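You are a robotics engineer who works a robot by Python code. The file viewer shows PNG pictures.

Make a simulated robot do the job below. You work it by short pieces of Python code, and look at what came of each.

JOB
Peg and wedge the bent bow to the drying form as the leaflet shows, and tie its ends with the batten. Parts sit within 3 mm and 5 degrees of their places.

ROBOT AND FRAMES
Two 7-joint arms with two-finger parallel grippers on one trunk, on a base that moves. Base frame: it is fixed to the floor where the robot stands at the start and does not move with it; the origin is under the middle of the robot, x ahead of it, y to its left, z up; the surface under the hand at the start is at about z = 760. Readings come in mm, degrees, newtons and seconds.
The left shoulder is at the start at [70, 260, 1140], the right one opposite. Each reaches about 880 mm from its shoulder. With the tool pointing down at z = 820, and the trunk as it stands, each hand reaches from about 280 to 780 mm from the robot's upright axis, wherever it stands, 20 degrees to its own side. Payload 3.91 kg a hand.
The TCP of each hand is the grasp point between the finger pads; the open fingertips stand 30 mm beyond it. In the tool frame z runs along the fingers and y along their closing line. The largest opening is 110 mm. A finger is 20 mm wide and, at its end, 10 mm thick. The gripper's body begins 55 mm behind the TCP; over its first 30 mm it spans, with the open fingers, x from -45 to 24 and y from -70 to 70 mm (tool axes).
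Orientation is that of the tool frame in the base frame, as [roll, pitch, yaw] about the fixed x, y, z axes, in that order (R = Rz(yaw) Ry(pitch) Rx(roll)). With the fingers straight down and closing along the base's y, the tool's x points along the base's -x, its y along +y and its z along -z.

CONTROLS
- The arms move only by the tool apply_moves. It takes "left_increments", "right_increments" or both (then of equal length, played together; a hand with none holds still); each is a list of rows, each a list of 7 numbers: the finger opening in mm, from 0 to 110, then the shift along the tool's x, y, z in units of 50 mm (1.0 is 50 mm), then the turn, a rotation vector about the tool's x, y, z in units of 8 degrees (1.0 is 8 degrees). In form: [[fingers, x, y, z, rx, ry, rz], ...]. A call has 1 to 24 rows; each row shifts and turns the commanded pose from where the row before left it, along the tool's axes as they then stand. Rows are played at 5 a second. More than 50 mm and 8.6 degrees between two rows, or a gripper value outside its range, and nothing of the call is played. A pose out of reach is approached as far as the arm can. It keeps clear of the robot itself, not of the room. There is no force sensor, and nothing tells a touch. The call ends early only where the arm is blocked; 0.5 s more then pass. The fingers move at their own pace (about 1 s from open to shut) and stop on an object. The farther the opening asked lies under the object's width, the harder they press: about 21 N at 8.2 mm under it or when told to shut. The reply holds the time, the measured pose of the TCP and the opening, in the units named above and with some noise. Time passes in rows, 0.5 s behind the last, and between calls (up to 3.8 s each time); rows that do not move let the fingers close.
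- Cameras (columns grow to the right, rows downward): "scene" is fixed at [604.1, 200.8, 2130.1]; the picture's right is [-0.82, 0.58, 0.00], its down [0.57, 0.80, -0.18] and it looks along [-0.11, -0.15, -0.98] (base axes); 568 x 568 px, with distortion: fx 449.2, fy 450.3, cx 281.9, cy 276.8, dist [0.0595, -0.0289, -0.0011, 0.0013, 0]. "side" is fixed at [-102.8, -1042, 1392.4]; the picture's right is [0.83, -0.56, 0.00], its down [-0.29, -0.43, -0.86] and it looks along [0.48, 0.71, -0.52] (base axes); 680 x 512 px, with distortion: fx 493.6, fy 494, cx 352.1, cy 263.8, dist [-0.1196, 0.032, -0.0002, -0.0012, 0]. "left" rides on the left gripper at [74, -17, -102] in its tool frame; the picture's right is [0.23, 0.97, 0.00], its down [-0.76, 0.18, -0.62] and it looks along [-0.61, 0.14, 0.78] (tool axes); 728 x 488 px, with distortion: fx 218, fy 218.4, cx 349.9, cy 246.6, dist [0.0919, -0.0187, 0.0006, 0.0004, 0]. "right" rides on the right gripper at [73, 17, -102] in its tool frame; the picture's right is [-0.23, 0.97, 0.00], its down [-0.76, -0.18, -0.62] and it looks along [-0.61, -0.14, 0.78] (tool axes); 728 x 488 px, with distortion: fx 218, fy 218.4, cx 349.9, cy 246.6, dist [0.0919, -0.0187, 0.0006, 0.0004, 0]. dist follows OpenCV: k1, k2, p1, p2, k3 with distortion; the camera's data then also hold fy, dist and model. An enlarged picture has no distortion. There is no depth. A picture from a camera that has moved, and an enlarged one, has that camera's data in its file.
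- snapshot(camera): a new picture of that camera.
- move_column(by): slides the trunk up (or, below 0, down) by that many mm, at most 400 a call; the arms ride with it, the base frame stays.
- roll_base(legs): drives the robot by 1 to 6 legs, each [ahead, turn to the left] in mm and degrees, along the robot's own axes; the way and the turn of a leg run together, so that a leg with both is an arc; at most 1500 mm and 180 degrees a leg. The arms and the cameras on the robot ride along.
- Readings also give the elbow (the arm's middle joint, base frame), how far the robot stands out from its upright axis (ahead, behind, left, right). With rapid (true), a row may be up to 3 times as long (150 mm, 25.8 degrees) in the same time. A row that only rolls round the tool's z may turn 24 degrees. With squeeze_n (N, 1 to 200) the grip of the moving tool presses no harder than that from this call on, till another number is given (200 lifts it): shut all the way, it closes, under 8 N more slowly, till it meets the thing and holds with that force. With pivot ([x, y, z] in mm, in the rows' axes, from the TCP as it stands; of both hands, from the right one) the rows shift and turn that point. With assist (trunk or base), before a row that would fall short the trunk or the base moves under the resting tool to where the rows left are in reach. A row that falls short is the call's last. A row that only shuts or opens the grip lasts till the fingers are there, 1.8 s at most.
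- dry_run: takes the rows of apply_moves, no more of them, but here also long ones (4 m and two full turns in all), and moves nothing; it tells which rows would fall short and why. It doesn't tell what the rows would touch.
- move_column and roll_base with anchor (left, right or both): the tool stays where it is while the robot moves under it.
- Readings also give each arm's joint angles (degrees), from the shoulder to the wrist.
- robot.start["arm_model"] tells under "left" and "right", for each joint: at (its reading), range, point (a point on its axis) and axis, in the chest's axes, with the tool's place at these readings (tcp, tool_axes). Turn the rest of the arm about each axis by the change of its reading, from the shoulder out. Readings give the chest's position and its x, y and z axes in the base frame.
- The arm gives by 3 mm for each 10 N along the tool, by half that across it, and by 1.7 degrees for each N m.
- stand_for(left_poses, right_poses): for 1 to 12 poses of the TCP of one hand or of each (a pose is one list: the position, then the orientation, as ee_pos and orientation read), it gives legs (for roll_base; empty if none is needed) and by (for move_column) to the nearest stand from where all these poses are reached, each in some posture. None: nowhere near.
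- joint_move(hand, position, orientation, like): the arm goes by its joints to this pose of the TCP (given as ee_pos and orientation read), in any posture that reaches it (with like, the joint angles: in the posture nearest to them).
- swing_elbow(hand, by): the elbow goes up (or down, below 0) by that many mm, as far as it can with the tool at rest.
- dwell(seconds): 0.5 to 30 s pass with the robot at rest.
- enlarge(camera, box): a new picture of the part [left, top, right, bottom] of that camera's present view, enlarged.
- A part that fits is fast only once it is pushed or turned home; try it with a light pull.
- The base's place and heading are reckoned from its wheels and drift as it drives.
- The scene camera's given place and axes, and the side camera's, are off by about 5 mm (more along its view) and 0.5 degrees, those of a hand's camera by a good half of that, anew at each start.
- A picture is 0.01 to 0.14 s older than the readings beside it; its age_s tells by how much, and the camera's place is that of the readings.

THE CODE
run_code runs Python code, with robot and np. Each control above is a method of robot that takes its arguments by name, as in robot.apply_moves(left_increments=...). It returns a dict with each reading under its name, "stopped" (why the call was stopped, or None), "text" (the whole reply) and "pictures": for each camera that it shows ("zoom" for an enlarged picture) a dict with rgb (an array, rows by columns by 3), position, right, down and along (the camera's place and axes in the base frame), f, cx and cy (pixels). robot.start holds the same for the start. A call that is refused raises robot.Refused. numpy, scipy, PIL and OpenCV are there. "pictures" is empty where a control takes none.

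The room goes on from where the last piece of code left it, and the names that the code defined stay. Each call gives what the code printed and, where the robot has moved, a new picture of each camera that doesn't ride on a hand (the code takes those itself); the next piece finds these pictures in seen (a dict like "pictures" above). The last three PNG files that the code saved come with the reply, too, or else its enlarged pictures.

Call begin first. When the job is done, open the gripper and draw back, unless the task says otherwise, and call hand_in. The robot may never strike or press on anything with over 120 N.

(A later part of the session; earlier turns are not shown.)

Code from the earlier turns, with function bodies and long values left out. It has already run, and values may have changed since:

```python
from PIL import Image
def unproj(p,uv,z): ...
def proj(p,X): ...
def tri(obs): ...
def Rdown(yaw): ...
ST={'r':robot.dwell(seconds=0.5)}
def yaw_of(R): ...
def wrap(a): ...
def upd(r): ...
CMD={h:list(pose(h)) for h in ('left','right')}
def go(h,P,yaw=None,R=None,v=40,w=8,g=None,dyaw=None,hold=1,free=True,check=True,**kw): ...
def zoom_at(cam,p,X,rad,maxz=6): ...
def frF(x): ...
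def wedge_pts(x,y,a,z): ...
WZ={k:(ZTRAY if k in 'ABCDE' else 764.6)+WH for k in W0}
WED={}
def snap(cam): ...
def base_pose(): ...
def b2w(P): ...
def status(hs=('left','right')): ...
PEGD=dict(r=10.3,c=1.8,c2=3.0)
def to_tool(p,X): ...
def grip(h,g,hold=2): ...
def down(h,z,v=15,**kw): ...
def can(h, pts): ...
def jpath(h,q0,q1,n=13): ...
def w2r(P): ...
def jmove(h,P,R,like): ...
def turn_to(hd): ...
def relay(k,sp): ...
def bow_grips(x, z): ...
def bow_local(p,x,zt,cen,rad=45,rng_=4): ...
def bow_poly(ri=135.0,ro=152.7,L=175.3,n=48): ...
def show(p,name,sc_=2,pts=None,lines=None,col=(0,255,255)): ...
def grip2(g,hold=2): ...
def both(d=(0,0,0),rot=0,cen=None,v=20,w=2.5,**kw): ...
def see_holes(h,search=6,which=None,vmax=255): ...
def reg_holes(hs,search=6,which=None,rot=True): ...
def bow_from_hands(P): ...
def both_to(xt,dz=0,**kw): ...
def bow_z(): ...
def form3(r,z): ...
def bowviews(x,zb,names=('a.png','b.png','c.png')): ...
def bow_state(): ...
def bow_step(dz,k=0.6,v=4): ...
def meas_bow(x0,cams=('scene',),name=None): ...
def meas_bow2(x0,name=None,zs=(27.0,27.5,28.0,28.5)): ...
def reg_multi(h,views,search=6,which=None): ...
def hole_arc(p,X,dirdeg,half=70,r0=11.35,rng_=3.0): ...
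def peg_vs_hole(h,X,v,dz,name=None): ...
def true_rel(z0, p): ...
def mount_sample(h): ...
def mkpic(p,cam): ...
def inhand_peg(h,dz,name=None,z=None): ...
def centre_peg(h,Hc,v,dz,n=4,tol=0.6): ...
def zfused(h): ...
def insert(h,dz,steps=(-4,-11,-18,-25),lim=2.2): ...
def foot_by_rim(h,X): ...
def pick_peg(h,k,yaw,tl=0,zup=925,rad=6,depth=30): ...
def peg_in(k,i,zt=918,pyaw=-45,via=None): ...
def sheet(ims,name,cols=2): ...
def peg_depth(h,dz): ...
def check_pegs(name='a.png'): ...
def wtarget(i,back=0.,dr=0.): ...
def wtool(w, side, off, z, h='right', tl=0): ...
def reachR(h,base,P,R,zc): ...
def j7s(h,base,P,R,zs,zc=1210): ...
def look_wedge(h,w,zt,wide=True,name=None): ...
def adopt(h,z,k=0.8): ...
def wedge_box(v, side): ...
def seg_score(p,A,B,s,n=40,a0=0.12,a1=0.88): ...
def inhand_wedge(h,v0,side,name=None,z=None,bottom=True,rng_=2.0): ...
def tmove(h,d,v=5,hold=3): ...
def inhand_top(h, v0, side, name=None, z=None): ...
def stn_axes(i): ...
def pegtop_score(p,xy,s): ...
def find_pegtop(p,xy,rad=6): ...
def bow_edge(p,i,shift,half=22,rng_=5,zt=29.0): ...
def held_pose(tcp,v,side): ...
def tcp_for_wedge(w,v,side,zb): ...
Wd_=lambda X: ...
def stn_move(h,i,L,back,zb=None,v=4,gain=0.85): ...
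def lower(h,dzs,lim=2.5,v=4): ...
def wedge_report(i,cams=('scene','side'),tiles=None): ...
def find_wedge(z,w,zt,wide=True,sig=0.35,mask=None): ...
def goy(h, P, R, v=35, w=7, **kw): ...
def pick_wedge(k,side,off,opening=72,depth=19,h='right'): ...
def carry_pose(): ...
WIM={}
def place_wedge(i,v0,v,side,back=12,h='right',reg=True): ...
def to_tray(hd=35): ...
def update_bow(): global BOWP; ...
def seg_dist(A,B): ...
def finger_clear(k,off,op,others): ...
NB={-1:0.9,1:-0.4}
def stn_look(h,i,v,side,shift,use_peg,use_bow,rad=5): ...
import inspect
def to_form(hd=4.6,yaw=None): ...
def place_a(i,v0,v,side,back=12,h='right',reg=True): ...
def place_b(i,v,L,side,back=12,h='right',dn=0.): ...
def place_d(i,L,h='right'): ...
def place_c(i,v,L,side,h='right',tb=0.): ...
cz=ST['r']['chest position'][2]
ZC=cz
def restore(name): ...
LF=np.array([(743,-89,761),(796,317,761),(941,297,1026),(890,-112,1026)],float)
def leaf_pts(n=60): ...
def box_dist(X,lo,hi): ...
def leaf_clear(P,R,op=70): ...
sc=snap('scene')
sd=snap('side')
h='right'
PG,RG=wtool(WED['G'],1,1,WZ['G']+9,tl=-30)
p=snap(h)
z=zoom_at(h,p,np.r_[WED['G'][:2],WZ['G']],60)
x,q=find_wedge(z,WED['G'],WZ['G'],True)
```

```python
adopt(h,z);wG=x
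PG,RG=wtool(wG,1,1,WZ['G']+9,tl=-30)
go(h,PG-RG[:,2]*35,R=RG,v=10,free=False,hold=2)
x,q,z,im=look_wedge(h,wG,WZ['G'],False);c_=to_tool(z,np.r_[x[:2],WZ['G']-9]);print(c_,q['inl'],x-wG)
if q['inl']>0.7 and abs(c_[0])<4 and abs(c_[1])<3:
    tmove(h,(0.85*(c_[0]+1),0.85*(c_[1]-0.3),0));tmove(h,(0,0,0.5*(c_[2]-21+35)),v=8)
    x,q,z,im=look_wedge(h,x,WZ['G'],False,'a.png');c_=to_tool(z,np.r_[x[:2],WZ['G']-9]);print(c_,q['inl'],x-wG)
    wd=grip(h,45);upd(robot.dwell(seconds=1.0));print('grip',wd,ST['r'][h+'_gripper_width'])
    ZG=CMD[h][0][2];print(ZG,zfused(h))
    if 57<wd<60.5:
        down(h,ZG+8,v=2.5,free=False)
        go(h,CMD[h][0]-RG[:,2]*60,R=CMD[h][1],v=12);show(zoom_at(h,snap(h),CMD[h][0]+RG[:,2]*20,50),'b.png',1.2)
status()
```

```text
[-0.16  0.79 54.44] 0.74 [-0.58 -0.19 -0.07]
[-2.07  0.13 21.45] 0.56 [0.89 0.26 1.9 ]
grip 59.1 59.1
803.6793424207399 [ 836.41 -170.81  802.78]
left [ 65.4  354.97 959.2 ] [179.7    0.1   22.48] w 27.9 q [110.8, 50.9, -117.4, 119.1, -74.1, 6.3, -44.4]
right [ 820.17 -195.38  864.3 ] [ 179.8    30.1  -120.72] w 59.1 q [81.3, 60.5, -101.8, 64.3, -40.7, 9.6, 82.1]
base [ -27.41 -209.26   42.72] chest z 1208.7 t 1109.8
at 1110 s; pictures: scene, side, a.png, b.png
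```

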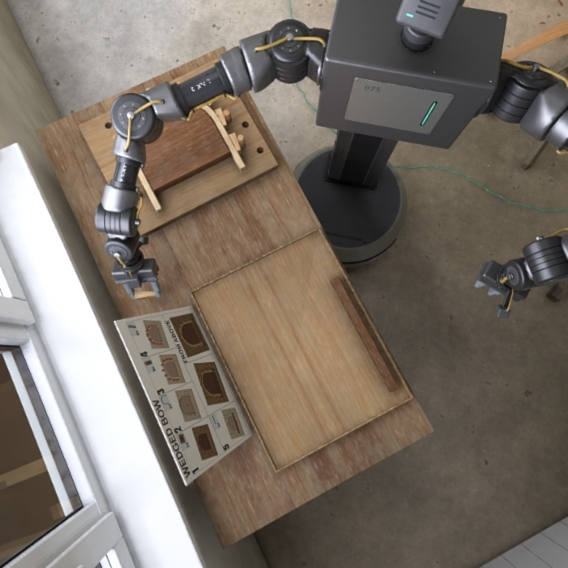

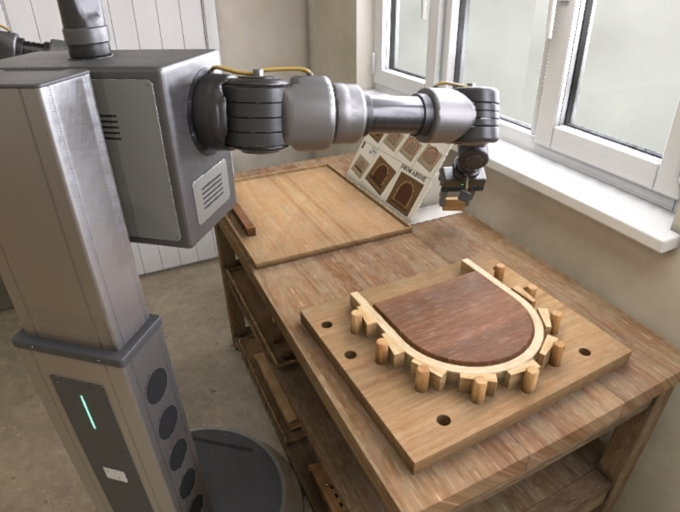

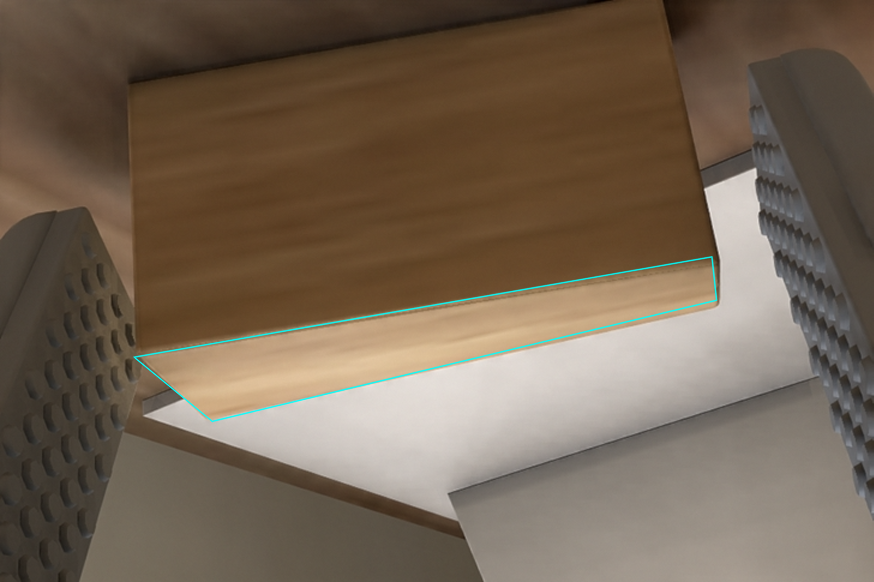

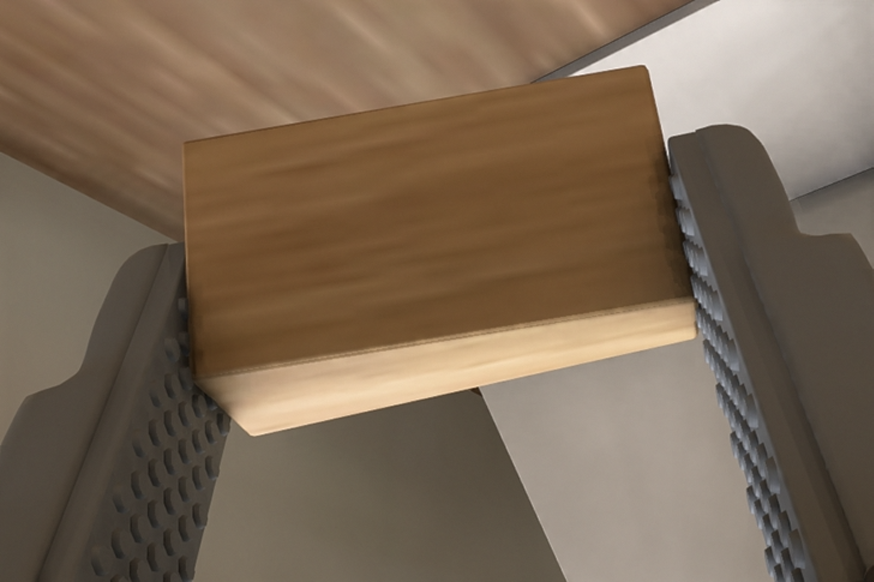

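```python
Rg=CMD[h][1]
go(h,(740,-215,885),R=Rg,v=20);go(h,(630,-190,850),R=Rg,v=20,hold=2)
down(h,ZG+10,v=10,free=False,hold=2);print(zfused(h)-CMD[h][0])
lower(h,(-7,-3.2),lim=4,v=3);upd(robot.dwell(seconds=0.5))
show(zoom_at(h,snap(h),CMD[h][0]+Rg[:,2]*20,55),'a.png',1.2)
grip(h,72,2);upd(robot.dwell(seconds=0.5))
Pg=CMD[h][0].copy();go(h,Pg-Rg[:,2]*60,R=Rg,v=10,hold=2)
w0=np.r_[(Pg+Rg@np.array([-1,0.3,21]))[:2],wrap(yaw_of(Rg)-90)]
x,q,z,im=look_wedge(h,w0,WZ['G'],True,'b.png');print(x,x-w0,q);status()
```

```text
[ 0.9   0.46 -0.51]
   lag [ 0.61 -0.33 -0.23]
   lag [-0.34 -0.14 -0.92]
[ 637.8  -178.45  149.77] [2.14 1.76 0.21] {'grow': np.float64(0.33), 'inl': np.float64(0.95), 'per': [-0.1, 0.01, -0.09, 0.08]}
left [ 65.4  354.97 959.2 ] [179.7    0.1   22.48] w 27.9 q [110.5, 50.9, -117.5, 119.0, -73.9, 6.0, -44.5]
right [ 615.2  -216.26  856.1 ] [ 179.9    30.   -120.32] w 71.9 q [73.6, 77.9, -99.3, 116.2, -37.7, -21.5, 99.3]
base [ -27.41 -209.36   42.72] chest z 1210.1 t 1121.4
at 1121 s; pictures: scene, side, a.png, b.png
```

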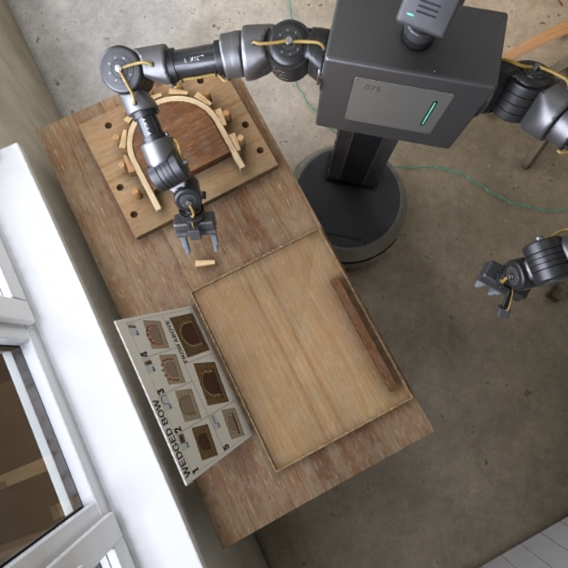

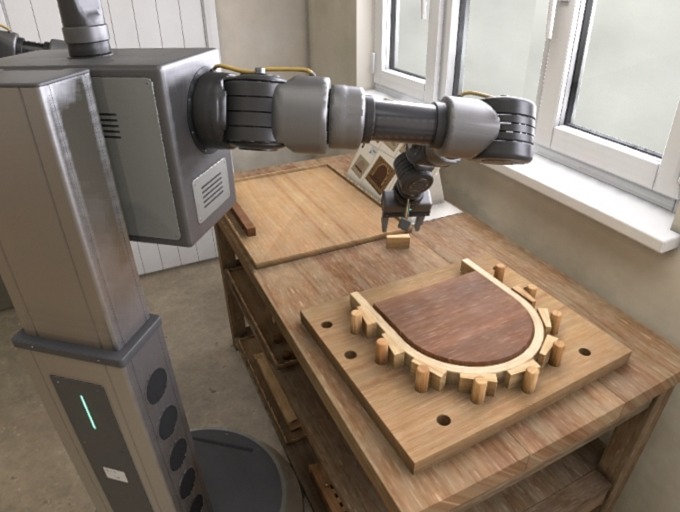

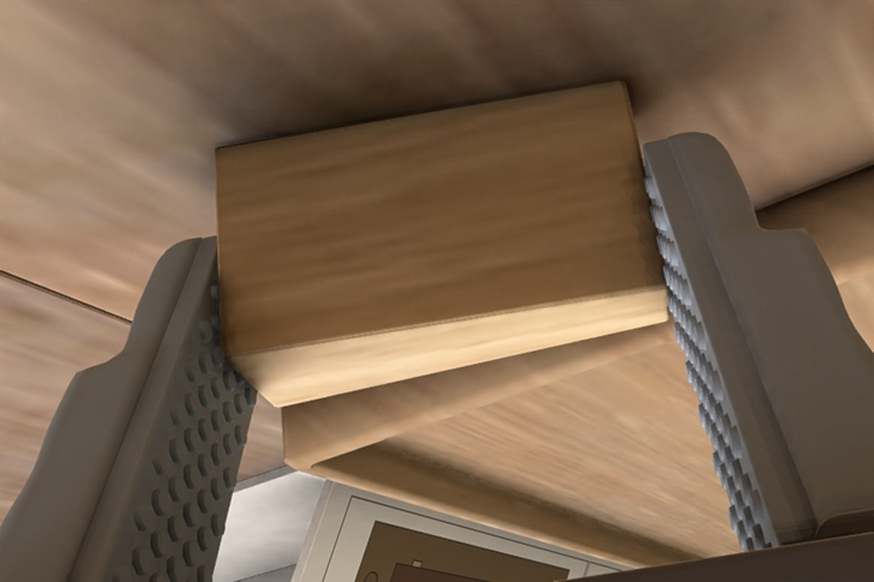

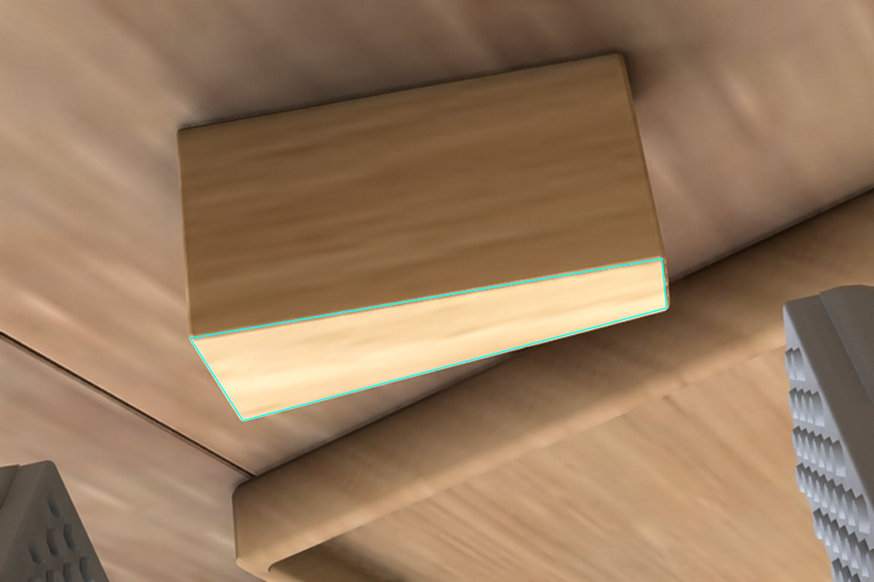

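```python
WED['G']=x.copy()
down(h,890,v=15)
v0,v=pick_wedge('G',1,7.6,opening=70,depth=18);status()
```

```text
pick G [-0.8  -0.11 -0.01] 1.0 0.08
  above [-7.32 -0.35 37.19] 0.92
  round [-7.56  0.02 11.59] 0.86
  grip 58.9 58.9
  in hand [-7.9   0.43 -0.   11.62  1.21] [0.66, 0.77, 0.72, 0.81, 0.7, 0.73, 0.71] w 58.9
  expected [-7.56  0.45  0.   11.75  0.  ]
left [ 65.4  355.17 959.4 ] [179.7    0.    22.48] w 27.9 q [110.9, 51.0, -117.1, 119.1, -74.4, 6.5, -44.4]
right [ 633.66 -187.04  904.  ] [ 179.9    -0.2  -120.32] w 58.9 q [101.2, 54.3, -116.3, 98.1, -72.3, 4.1, 116.0]
base [ -27.72 -208.46   42.72] chest z 1206.8 t 1136.1
at 1136 s; pictures: scene, side, b.png
```

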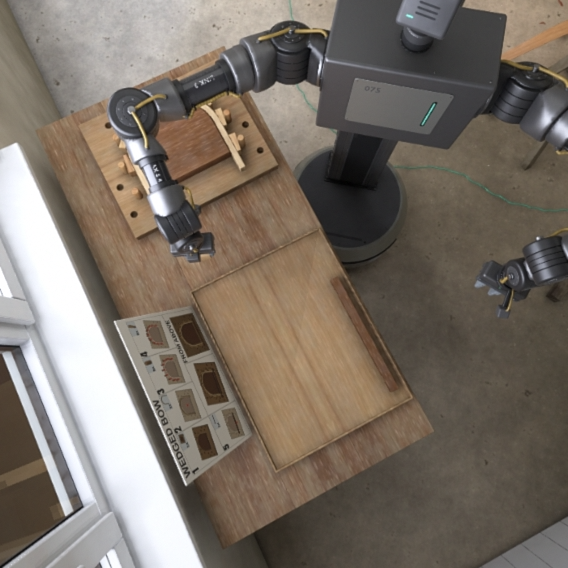

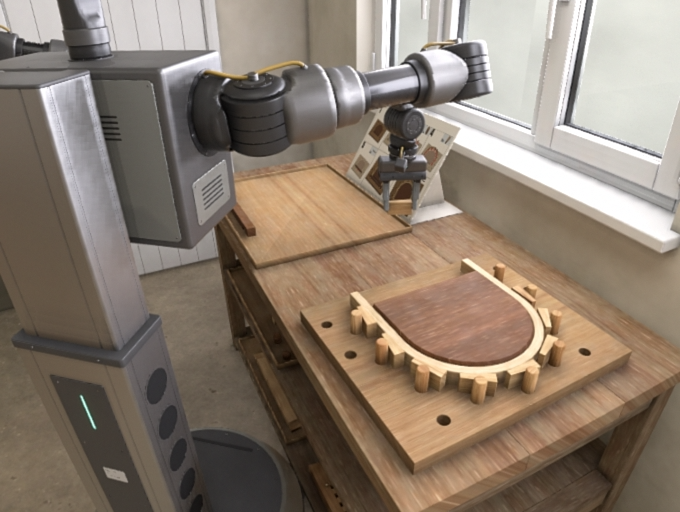

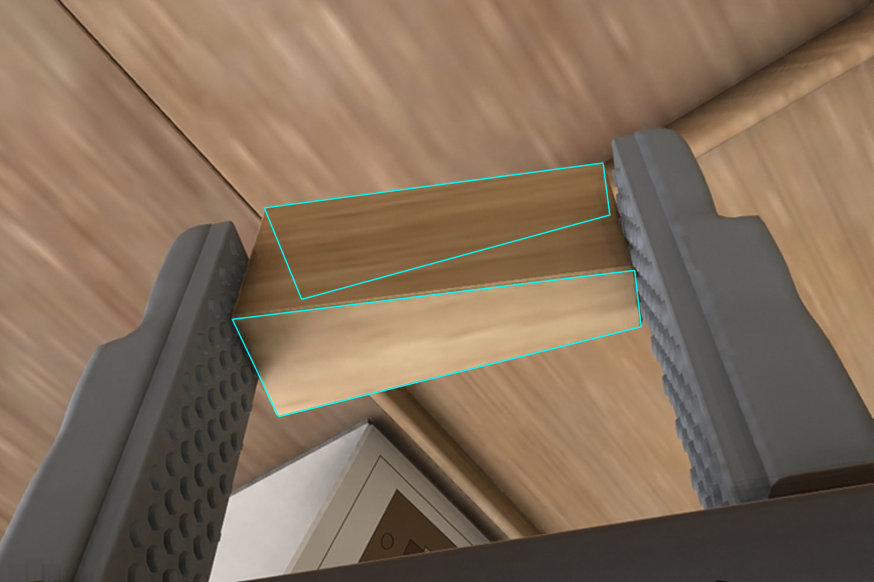

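```python
to_form(4.6,-11)
BOWP=update_bow();NB[1]=0.3
v,L=place_a(8,v0,v,1,14);Image.fromarray(L['im']).save('a.png');print(PEGD)
```

```text
base [ -27.51 -208.66    6.01] [-21.1, -208.6, 5.9]
bow [-0.22 -1.3 ] -0.51 0.82
{13: [-0.1, -1.7], 14: [0.3, -2.0]}
reg 0.0 [-0.15  1.82] res [0.26 0.26] DR [-4.65  3.6   0.08]
  in hand [-7.38  0.54  0.05 11.52 -0.4 ] [0.71, 0.69, 0.74, 0.8, 0.77, 0.78, 0.78] w 58.9
  st8 zb 52.8 wedge t -14.6 n 1.4 a 0.0 | shift [-0.96 -0.66]  peg(t,n) 0.8 -0.9 s0.54 bow [1.73 1.48 1.15 1.63] UNSURE
{'r': 10.8, 'c': 1.9, 'c2': 2.8}
at 1150 s; pictures: scene, side, a.png
```

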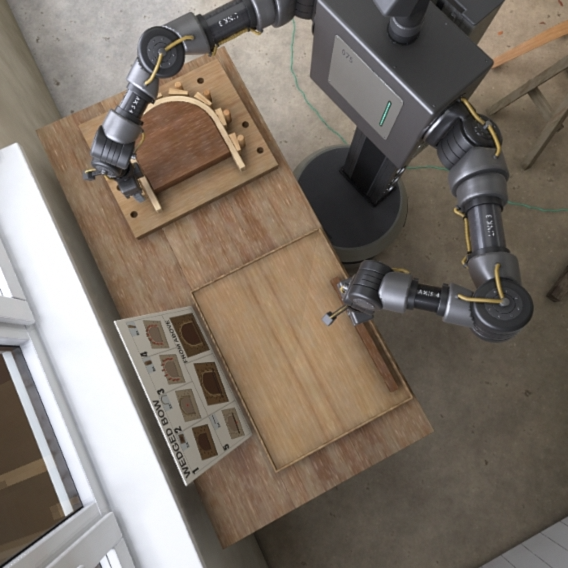

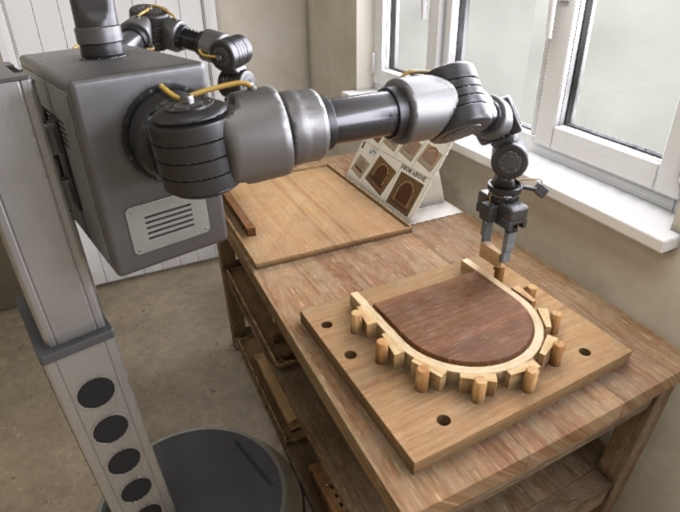

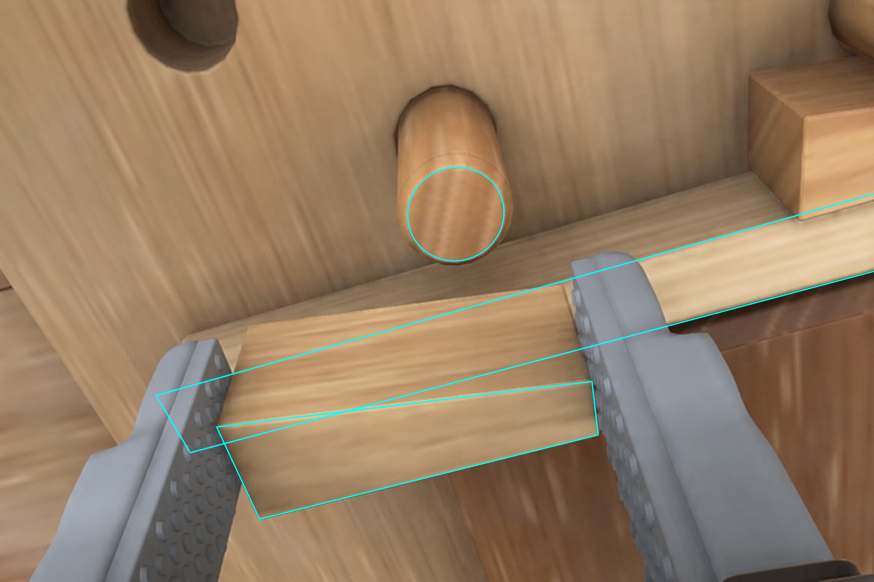

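```python
L=place_b(8,v,L,1,14);v3=inhand_top('right',v,1,'b.png')[0]
if abs(v3[3]-v[3])<1.5 and abs(v3[0]-v[0])<1.2:
    NB[1]=0.0
    L=place_c(8,v,L,1);Image.fromarray(L['im']).save('b.png')
    place_d(8,L);sheet(WIM[8],'a.png',2);update_bow()
```

```text
st8 zb 36.0 wedge t -13.2 n 2.0 a -0.0 | shift [-0.45 -0.5 ]  peg(t,n) 0.6 -0.4 s0.57
   lag [ 0.41 -1.15  0.82]
   lag [ 0.35 -0.47  0.18]
   lag [-0.    0.31  1.12]
  st8 zb 2.7 wedge t -13.5 n 1.3 a 0.0 | shift [-0.26  0.42]  peg(t,n) -0.4 -0.3 s0.51
  in hand [-7.51  0.52  0.2  11.64 -0.15] [0.51, 0.72, 0.4, 0.76, 0.74, 0.71, 0.73] w 58.9
  st8 zb 0.9 wedge t -1.0 n 0.2 a -0.0 | shift [-0.99 -0.86]  peg(t,n) 1.0 -0.9 s0.50
     n held: -0.4
  st8 zb 1.6 wedge t -0.3 n -0.6 a -0.0 | shift [ 0.48 -0.59]  peg(t,n) 0.5 0.5 s0.51
     n held: 0.2
   lag [-0.43 -0.51  1.65]
  st8 zb -0.1 wedge t -0.1 n -0.2 a 0.0 | shift [ 0.26 -0.85]  peg(t,n) 0.8 0.4 s0.52
     n held: 0.5
  wedge 8 right t 1.0 n 0.0 a -0.1 {'grow': np.float64(-0.02), 'inl': np.float64(0.89), 'per': [0.02, 0.01, 0.02, 0.02]}
  wedge 8 side t 0.3 n 1.2 a 0.3 {'grow': np.float64(-0.03), 'inl': np.float64(1.0), 'per': [-0.02, -0.02, -0.02, -0.02]}
bow [-0.17 -1.17] -0.5 0.85
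at 1164 s; pictures: scene, side, b.png, a.png
```

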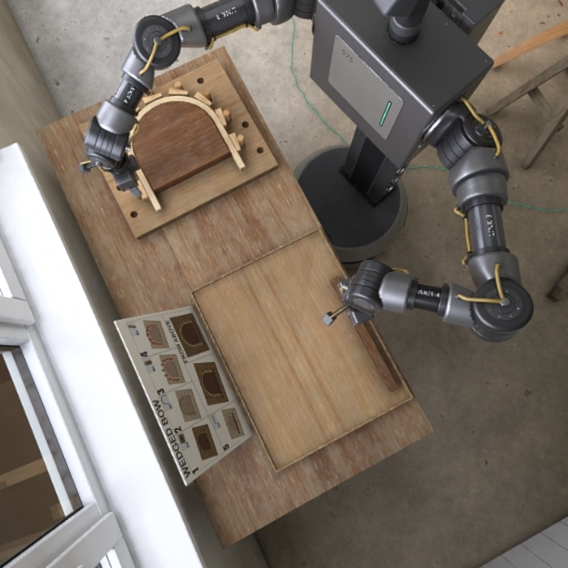

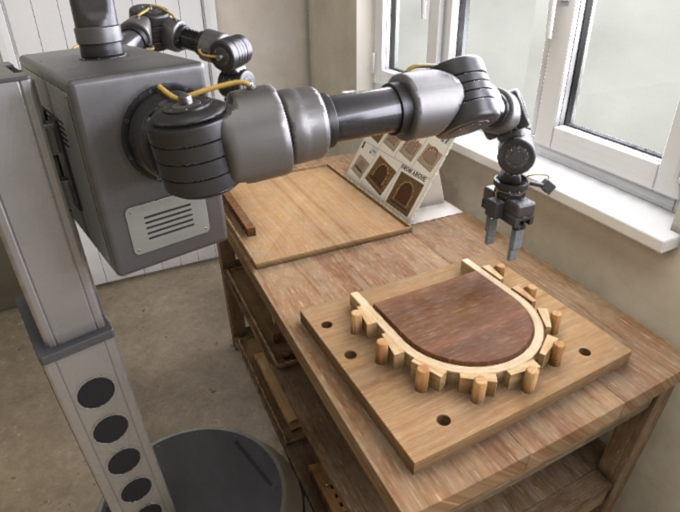

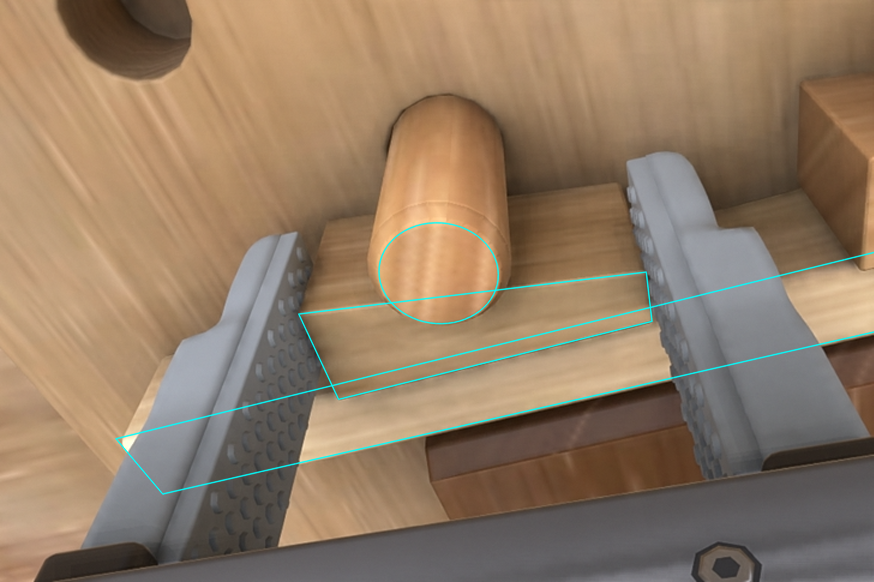

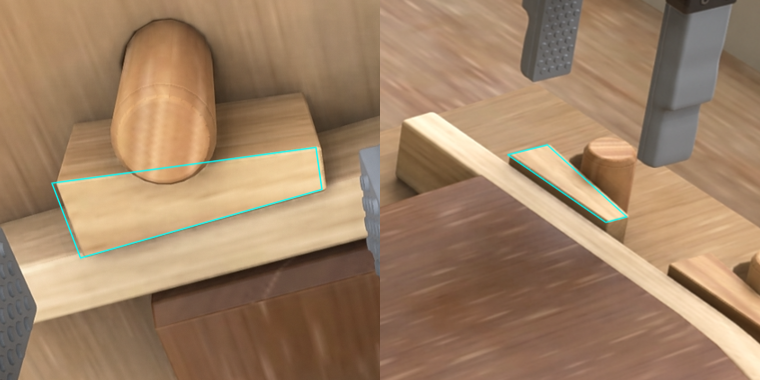

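```python
goy('right',b2w((480,-60,930)),Rdown(0),v=30);status()
BOWP=update_bow()
for i in range(9): wedge_report(i)
check_pegs()
for hd in (45,50,55,60,65):
    b=(base_pose()[0],base_pose()[1],hd)
    for yw in (82,-98):
        print(hd,yw,[None if (q:=reachR('right',b,np.array([368,272,zz]),Rdown(yw),ZC)) is None else np.round(q).tolist() for zz in (905,800)])
z=zoom_at('scene',snap('scene'),frF((0,-10,29)),250);show(z,'b.png',1.7)
```

```text
left [385.66 188.69 960.9 ] [179.6    0.1  -14.32] w 27.9 q [110.3, 50.9, -117.1, 118.9, -74.0, 5.9, -44.4]
right [ 454.92 -214.72  932.5 ] [180.     0.    -0.12] w 65.9 q [101.8, 7.2, -110.7, 102.0, -68.9, 7.5, 10.2]
base [ -27.49 -206.29    6.01] chest z 1210.1 t 1167.2
bow [-0.14 -1.27] -0.48 0.6
  wedge 0 scene t 1.0 n 0.6 a 1.0 {'grow': np.float64(-0.0), 'inl': np.float64(0.38), 'per': [0.02, 0.0, -0.06, -0.07]}
  wedge 0 side t -0.2 n -0.8 a -0.0 {'grow': np.float64(0.06), 'inl': np.float64(0.53), 'per': [-0.01, -1.19, -0.01, 0.01]}
  wedge 1 scene t 1.2 n 0.4 a 1.6 {'grow': np.float64(-0.38), 'inl': np.float64(0.5), 'per': [0.87, -0.1, 1.36, -0.02]}
  wedge 1 side t -0.1 n -0.9 a 0.4 {'grow': np.float64(-0.01), 'inl': np.float64(0.59), 'per': [0.08, 0.45, 0.08, -0.02]}
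  wedge 2 scene t -0.7 n -2.6 a 0.9 {'grow': np.float64(0.04), 'inl': np.float64(0.39), 'per': [0.17, -1.39, -1.17, -0.1]}
  wedge 2 side t -0.6 n -1.6 a 0.4 {'grow': np.float64(0.02), 'inl': np.float64(0.52), 'per': [0.02, 1.2, -0.02, -0.0]}
  wedge 3 scene t 0.7 n 1.3 a -0.9 {'grow': np.float64(0.34), 'inl': np.float64(0.38), 'per': [0.23, -0.12, 0.04, -0.01]}
  wedge 3 side t -0.6 n 0.2 a -0.2 {'grow': np.float64(-0.01), 'inl': np.float64(0.67), 'per': [0.01, -0.45, -0.01, -0.08]}
  wedge 4 scene t 0.8 n 0.7 a -0.1 {'grow': np.float64(0.04), 'inl': np.float64(1.0), 'per': [-0.14, 0.06, -0.1, 0.06]}
  wedge 4 side t -0.2 n 0.0 a -0.1 {'grow': np.float64(-0.05), 'inl': np.float64(0.86), 'per': [-0.07, 0.01, -0.05, 0.06]}
  wedge 5 scene t 0.3 n 0.9 a 0.1 {'grow': np.float64(0.05), 'inl': np.float64(1.0), 'per': [-0.1, 0.05, -0.1, 0.05]}
  wedge 5 side t -0.8 n 0.8 a 0.1 {'grow': np.float64(0.07), 'inl': np.float64(0.91), 'per': [-0.06, 0.04, -0.04, 0.08]}
  wedge 6 scene t -0.5 n -0.7 a -0.0 {'grow': np.float64(0.07), 'inl': np.float64(1.0), 'per': [-0.06, 0.03, -0.08, 0.03]}
  wedge 6 side t -1.3 n -0.3 a 0.1 {'grow': np.float64(0.05), 'inl': np.float64(1.0), 'per': [-0.02, 0.04, -0.0, 0.01]}
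  wedge 7 scene t 0.7 n 0.5 a -0.1 {'grow': np.float64(0.03), 'inl': np.float64(0.98), 'per': [-0.0, 0.01, 0.02, 0.03]}
  wedge 7 side t 0.1 n 1.2 a 0.3 {'grow': np.float64(-0.05), 'inl': np.float64(0.89), 'per': [-0.05, 0.01, -0.05, 0.0]}
  wedge 8 scene t 0.7 n 0.7 a 0.0 {'grow': np.float64(0.04), 'inl': np.float64(1.0), 'per': [0.01, 0.01, 0.01, 0.01]}
  wedge 8 side t 0.3 n 1.2 a 0.3 {'grow': np.float64(0.01), 'inl': np.float64(1.0), 'per': [0.03, -0.01, -0.0, -0.01]}
peg 0 top off (u,v) [0.01 0.92] height 45.7 0.79
peg 1 top off (u,v) [0.07 0.46] height 45.3 1.23
peg 2 top off (u,v) [-0.04 -0.04] height 45.1 0.78
peg 3 top off (u,v) [3.94 3.58] height 49.9 0.8
peg 4 top off (u,v) [0.51 0.62] height 45.5 1.21
peg 5 top off (u,v) [-0.24  0.7 ] height 45.5 0.97
peg 6 top off (u,v) [ 0.44 -0.13] height 45.2 1.02
peg 7 top off (u,v) [-0.94 -0.05] height 44.8 1.02
peg 8 top off (u,v) [-0.56 -0.11] height 44.8 1.06
45 82 [None, None]
45 -98 [None, None]
50 82 [[99.0, -15.0, -130.0, 50.0, -61.0, 33.0, -52.0], [86.0, -19.0, -138.0, 36.0, -55.0, 33.0, -54.0]]
50 -98 [[92.0, -15.0, -110.0, 35.0, -79.0, 17.0, 110.0], [81.0, -21.0, -129.0, 24.0, -65.0, 28.0, 112.0]]
55 82 [[100.0, -5.0, -126.0, 61.0, -61.0, 27.0, -48.0], [88.0, -9.0, -132.0, 50.0, -55.0, 24.0, -50.0]]
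55 -98 [[92.0, -3.0, -105.0, 51.0, -79.0, 11.0, 119.0], [81.0, -7.0, -107.0, 38.0, -73.0, 7.0, 111.0]]
60 82 [[101.0, 3.0, -124.0, 70.0, -62.0, 22.0, -43.0], [90.0, 0.0, -129.0, 61.0, -55.0, 18.0, -46.0]]
60 -98 [[92.0, 6.0, -103.0, 63.0, -79.0, 8.0, 125.0], [81.0, 3.0, -105.0, 53.0, -73.0, 2.0, 119.0]]
65 82 [[102.0, 12.0, -124.0, 78.0, -62.0, 18.0, -40.0], [91.0, 9.0, -128.0, 69.0, -55.0, 13.0, -42.0]]
65 -98 [[93.0, 15.0, -103.0, 73.0, -79.0, 6.0, 131.0], [82.0, 12.0, -104.0, 63.0, -72.0, -0.0, 125.0]]
at 1167 s; pictures: scene, side, a.png, b.png
```

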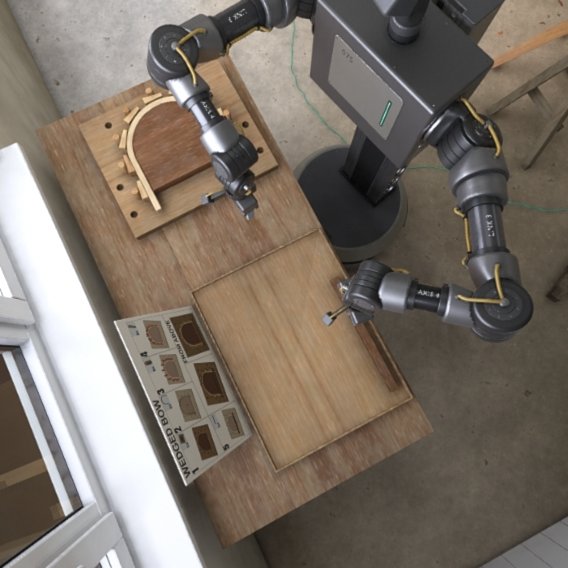

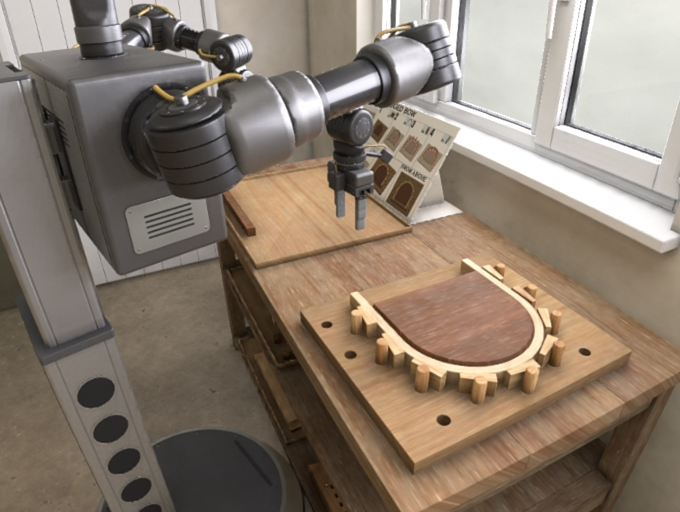

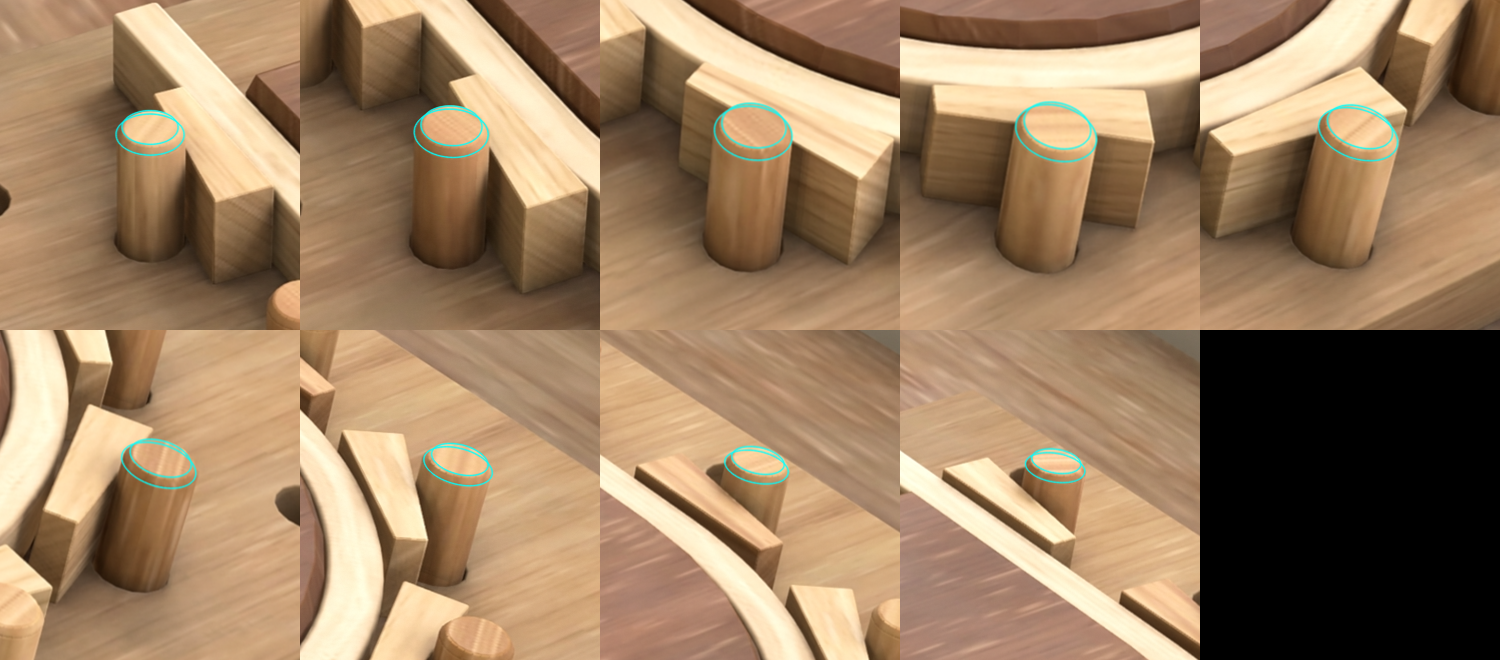

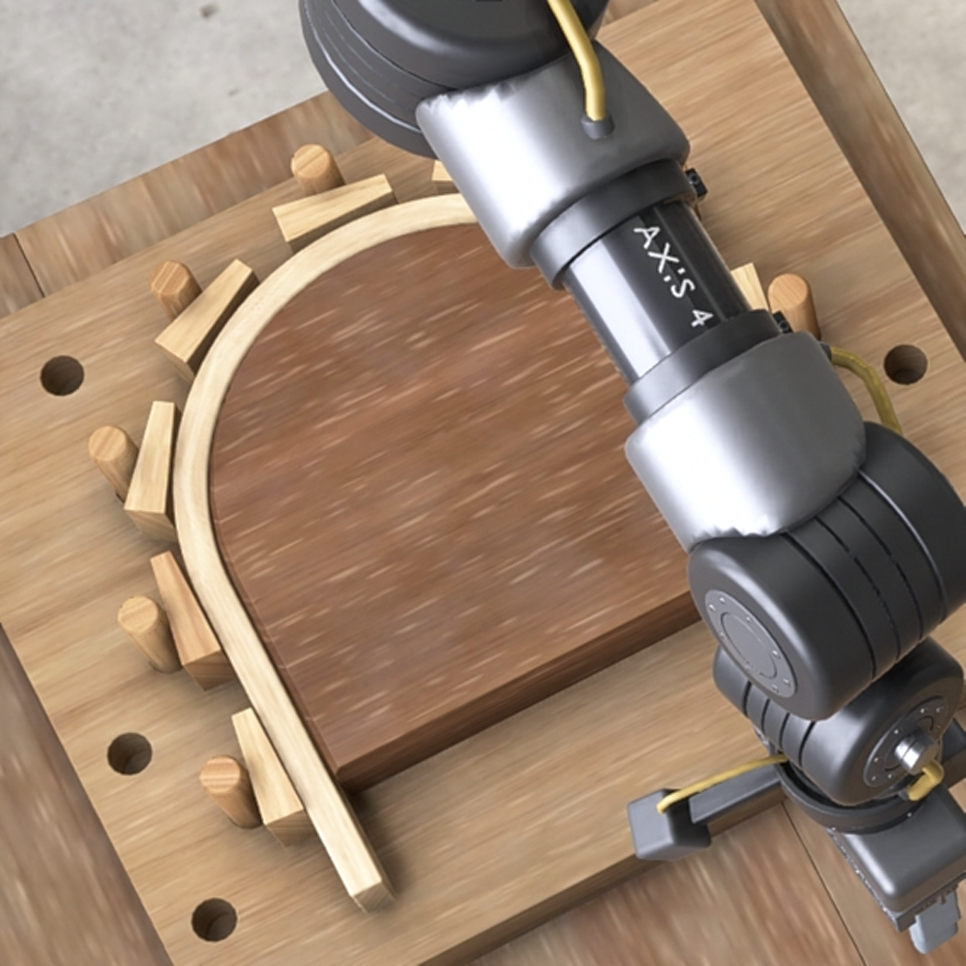

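```python
to_tray(45);turn_to(58);status()
BOWP=update_bow()
for i in range(4): wedge_report(i)
check_pegs()
z=zoom_at('scene',snap('scene'),frF((0,-10,29)),250);show(z,'b.png',1.7)
```

```text
base [ -27.69 -206.09   44.17] [-24.9, -208.2, 44.1]
base [ -27.29 -204.79   57.86] [-27.9, -215.9, 57.8]
left [-83.98 362.43 960.8 ] [179.7    0.1   37.58] w 27.9 q [110.0, 51.0, -117.1, 118.9, -74.0, 5.8, -44.5]
right [427.3   85.65 903.8 ] [179.8    0.4   57.88] w 65.9 q [101.3, 30.3, -117.8, 109.4, -66.2, 2.3, -12.9]
base [ -27.29 -204.79   57.86] chest z 1211.2 t 1174.6
bow [-0.13 -1.12] -0.53 0.96
  wedge 0 scene t -0.8 n -0.3 a -0.1 {'grow': np.float64(0.07), 'inl': np.float64(1.0), 'per': [0.01, -0.02, 0.01, -0.02]}
  wedge 0 side t -0.2 n -0.8 a -0.0 {'grow': np.float64(0.07), 'inl': np.float64(0.55), 'per': [-0.02, -1.23, 0.03, 0.02]}
  wedge 1 scene t -0.8 n -0.3 a 0.4 {'grow': np.float64(0.08), 'inl': np.float64(1.0), 'per': [-0.08, 0.11, -0.08, 0.02]}
  wedge 1 side t -0.1 n -0.9 a 0.5 {'grow': np.float64(0.0), 'inl': np.float64(0.59), 'per': [0.06, 1.02, 0.07, -0.03]}
  wedge 2 scene t -0.7 n -0.5 a 0.1 {'grow': np.float64(0.09), 'inl': np.float64(1.0), 'per': [-0.12, 0.01, -0.09, 0.05]}
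  wedge 2 side t -0.6 n -1.6 a 0.4 {'grow': np.float64(0.02), 'inl': np.float64(0.52), 'per': [0.02, 1.19, -0.01, -0.04]}
  wedge 3 scene t -0.3 n 1.0 a -0.0 {'grow': np.float64(0.07), 'inl': np.float64(1.0), 'per': [-0.09, 0.03, -0.07, 0.03]}
  wedge 3 side t -0.6 n 0.2 a -0.2 {'grow': np.float64(-0.01), 'inl': np.float64(0.67), 'per': [0.01, -0.38, -0.01, -0.04]}
peg 0 top off (u,v) [-0.18  0.33] height 45.1 1.15
peg 1 top off (u,v) [-0.13  0.29] height 45.1 1.23
peg 2 top off (u,v) [0.47 0.37] height 45.5 1.18
peg 3 top off (u,v) [0.54 0.39] height 45.6 1.14
peg 4 top off (u,v) [0.56 0.68] height 45.5 1.2
peg 5 top off (u,v) [-0.27  0.7 ] height 45.6 0.98
peg 6 top off (u,v) [ 0.47 -0.08] height 45.2 1.01
peg 7 top off (u,v) [-0.86 -0.01] height 44.9 1.03
peg 8 top off (u,v) [-0.57 -0.09] height 44.8 1.06
at 1175 s; pictures: scene, side, a.png, b.png
```

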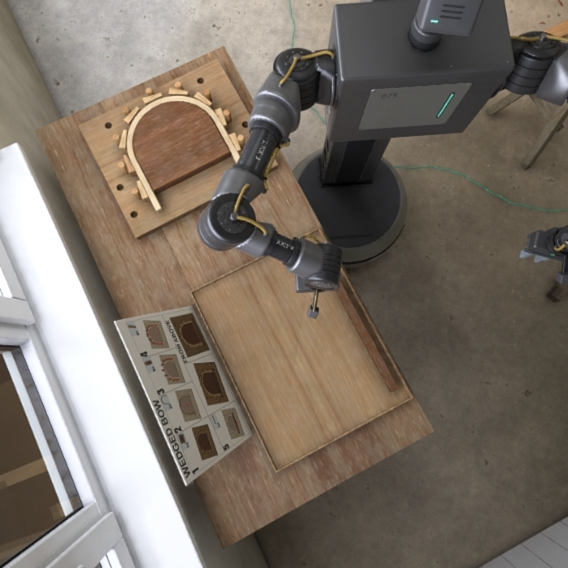

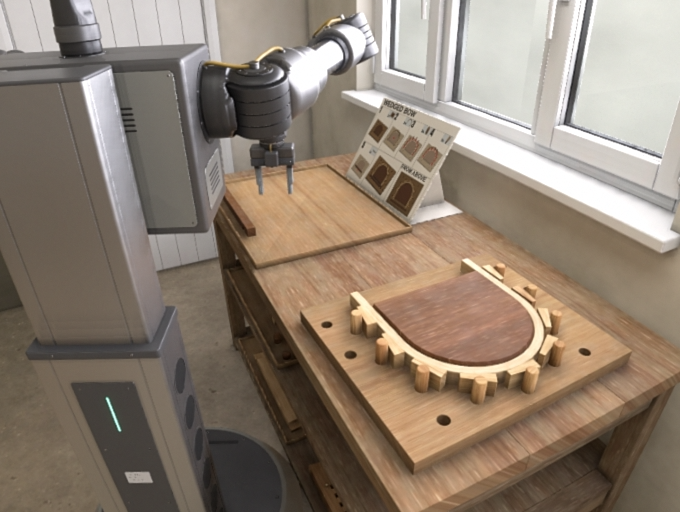

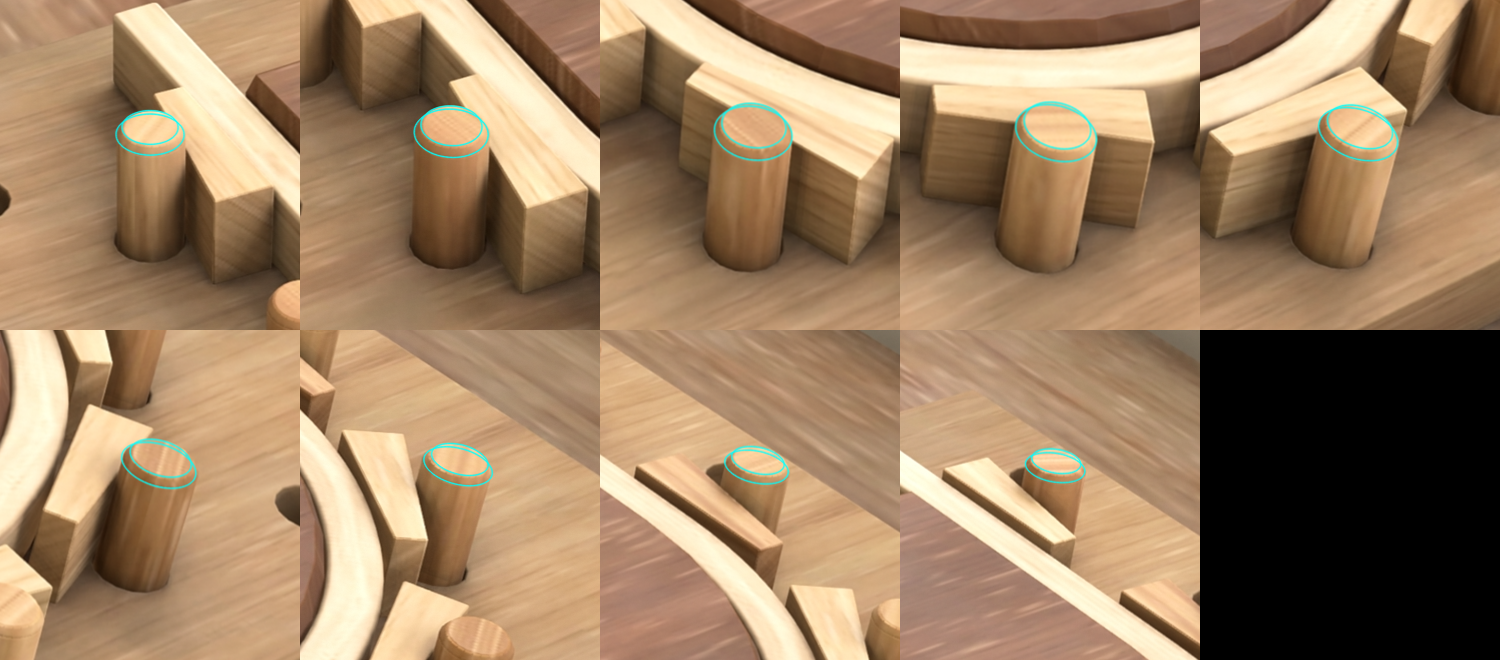

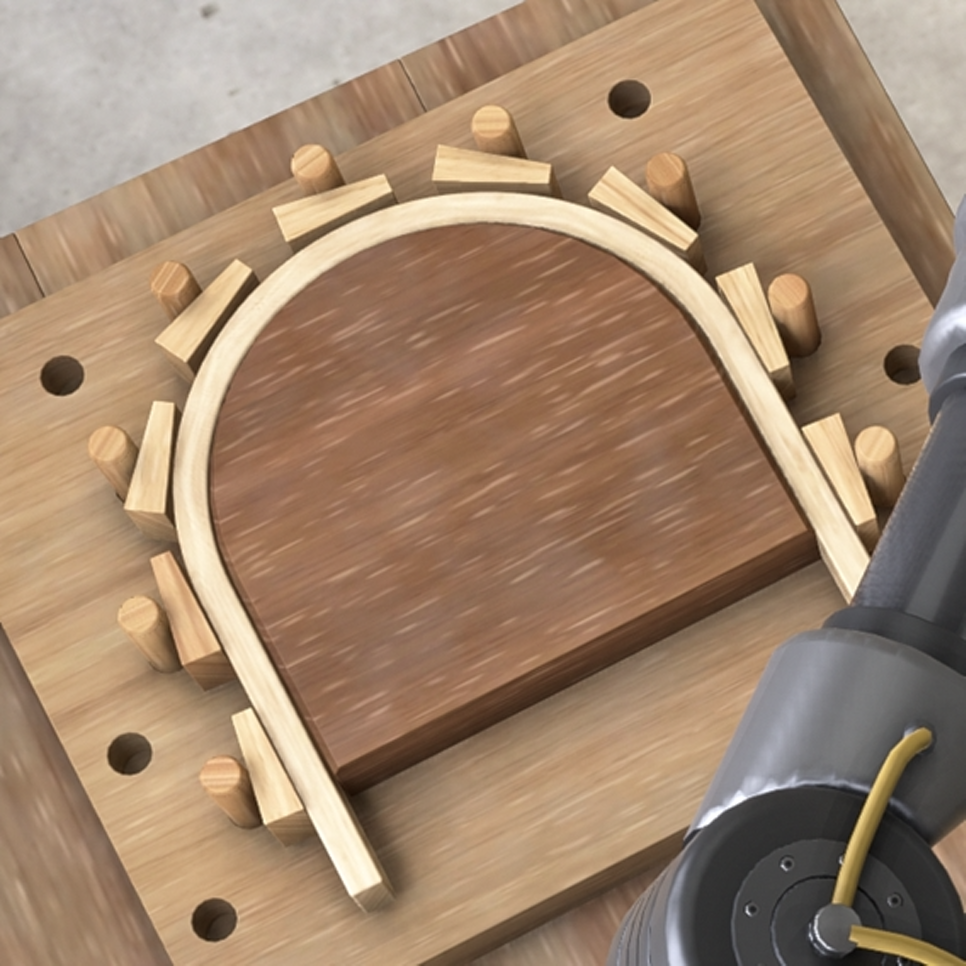

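```python
sc=snap('scene')
zs=zoom_at('scene',sc,np.array((368,272,792.)),200);show(zs,'a.png',1.6)
go('right',(470,230,930),yaw=0,g=50,v=25);status()
p=snap('right');show(p,'b.png',1.6)
show(zoom_at('scene',snap('scene'),np.array((830,200,880.)),130),'c.png',1.6)
```

```text
left [-84.18 362.53 960.6 ] [179.7    0.1   37.58] w 27.9 q [109.9, 50.9, -117.1, 118.9, -73.9, 5.6, -44.5]
right [470.6  230.31 930.7 ] [-179.7     0.     -0.02] w 50.2 q [98.2, 13.9, -114.7, 65.8, -71.9, 16.4, 20.9]
base [ -26.79 -206.49   57.87] chest z 1212.8 t 1176.8
at 1177 s; pictures: scene, side, a.png, b.png, c.png
```

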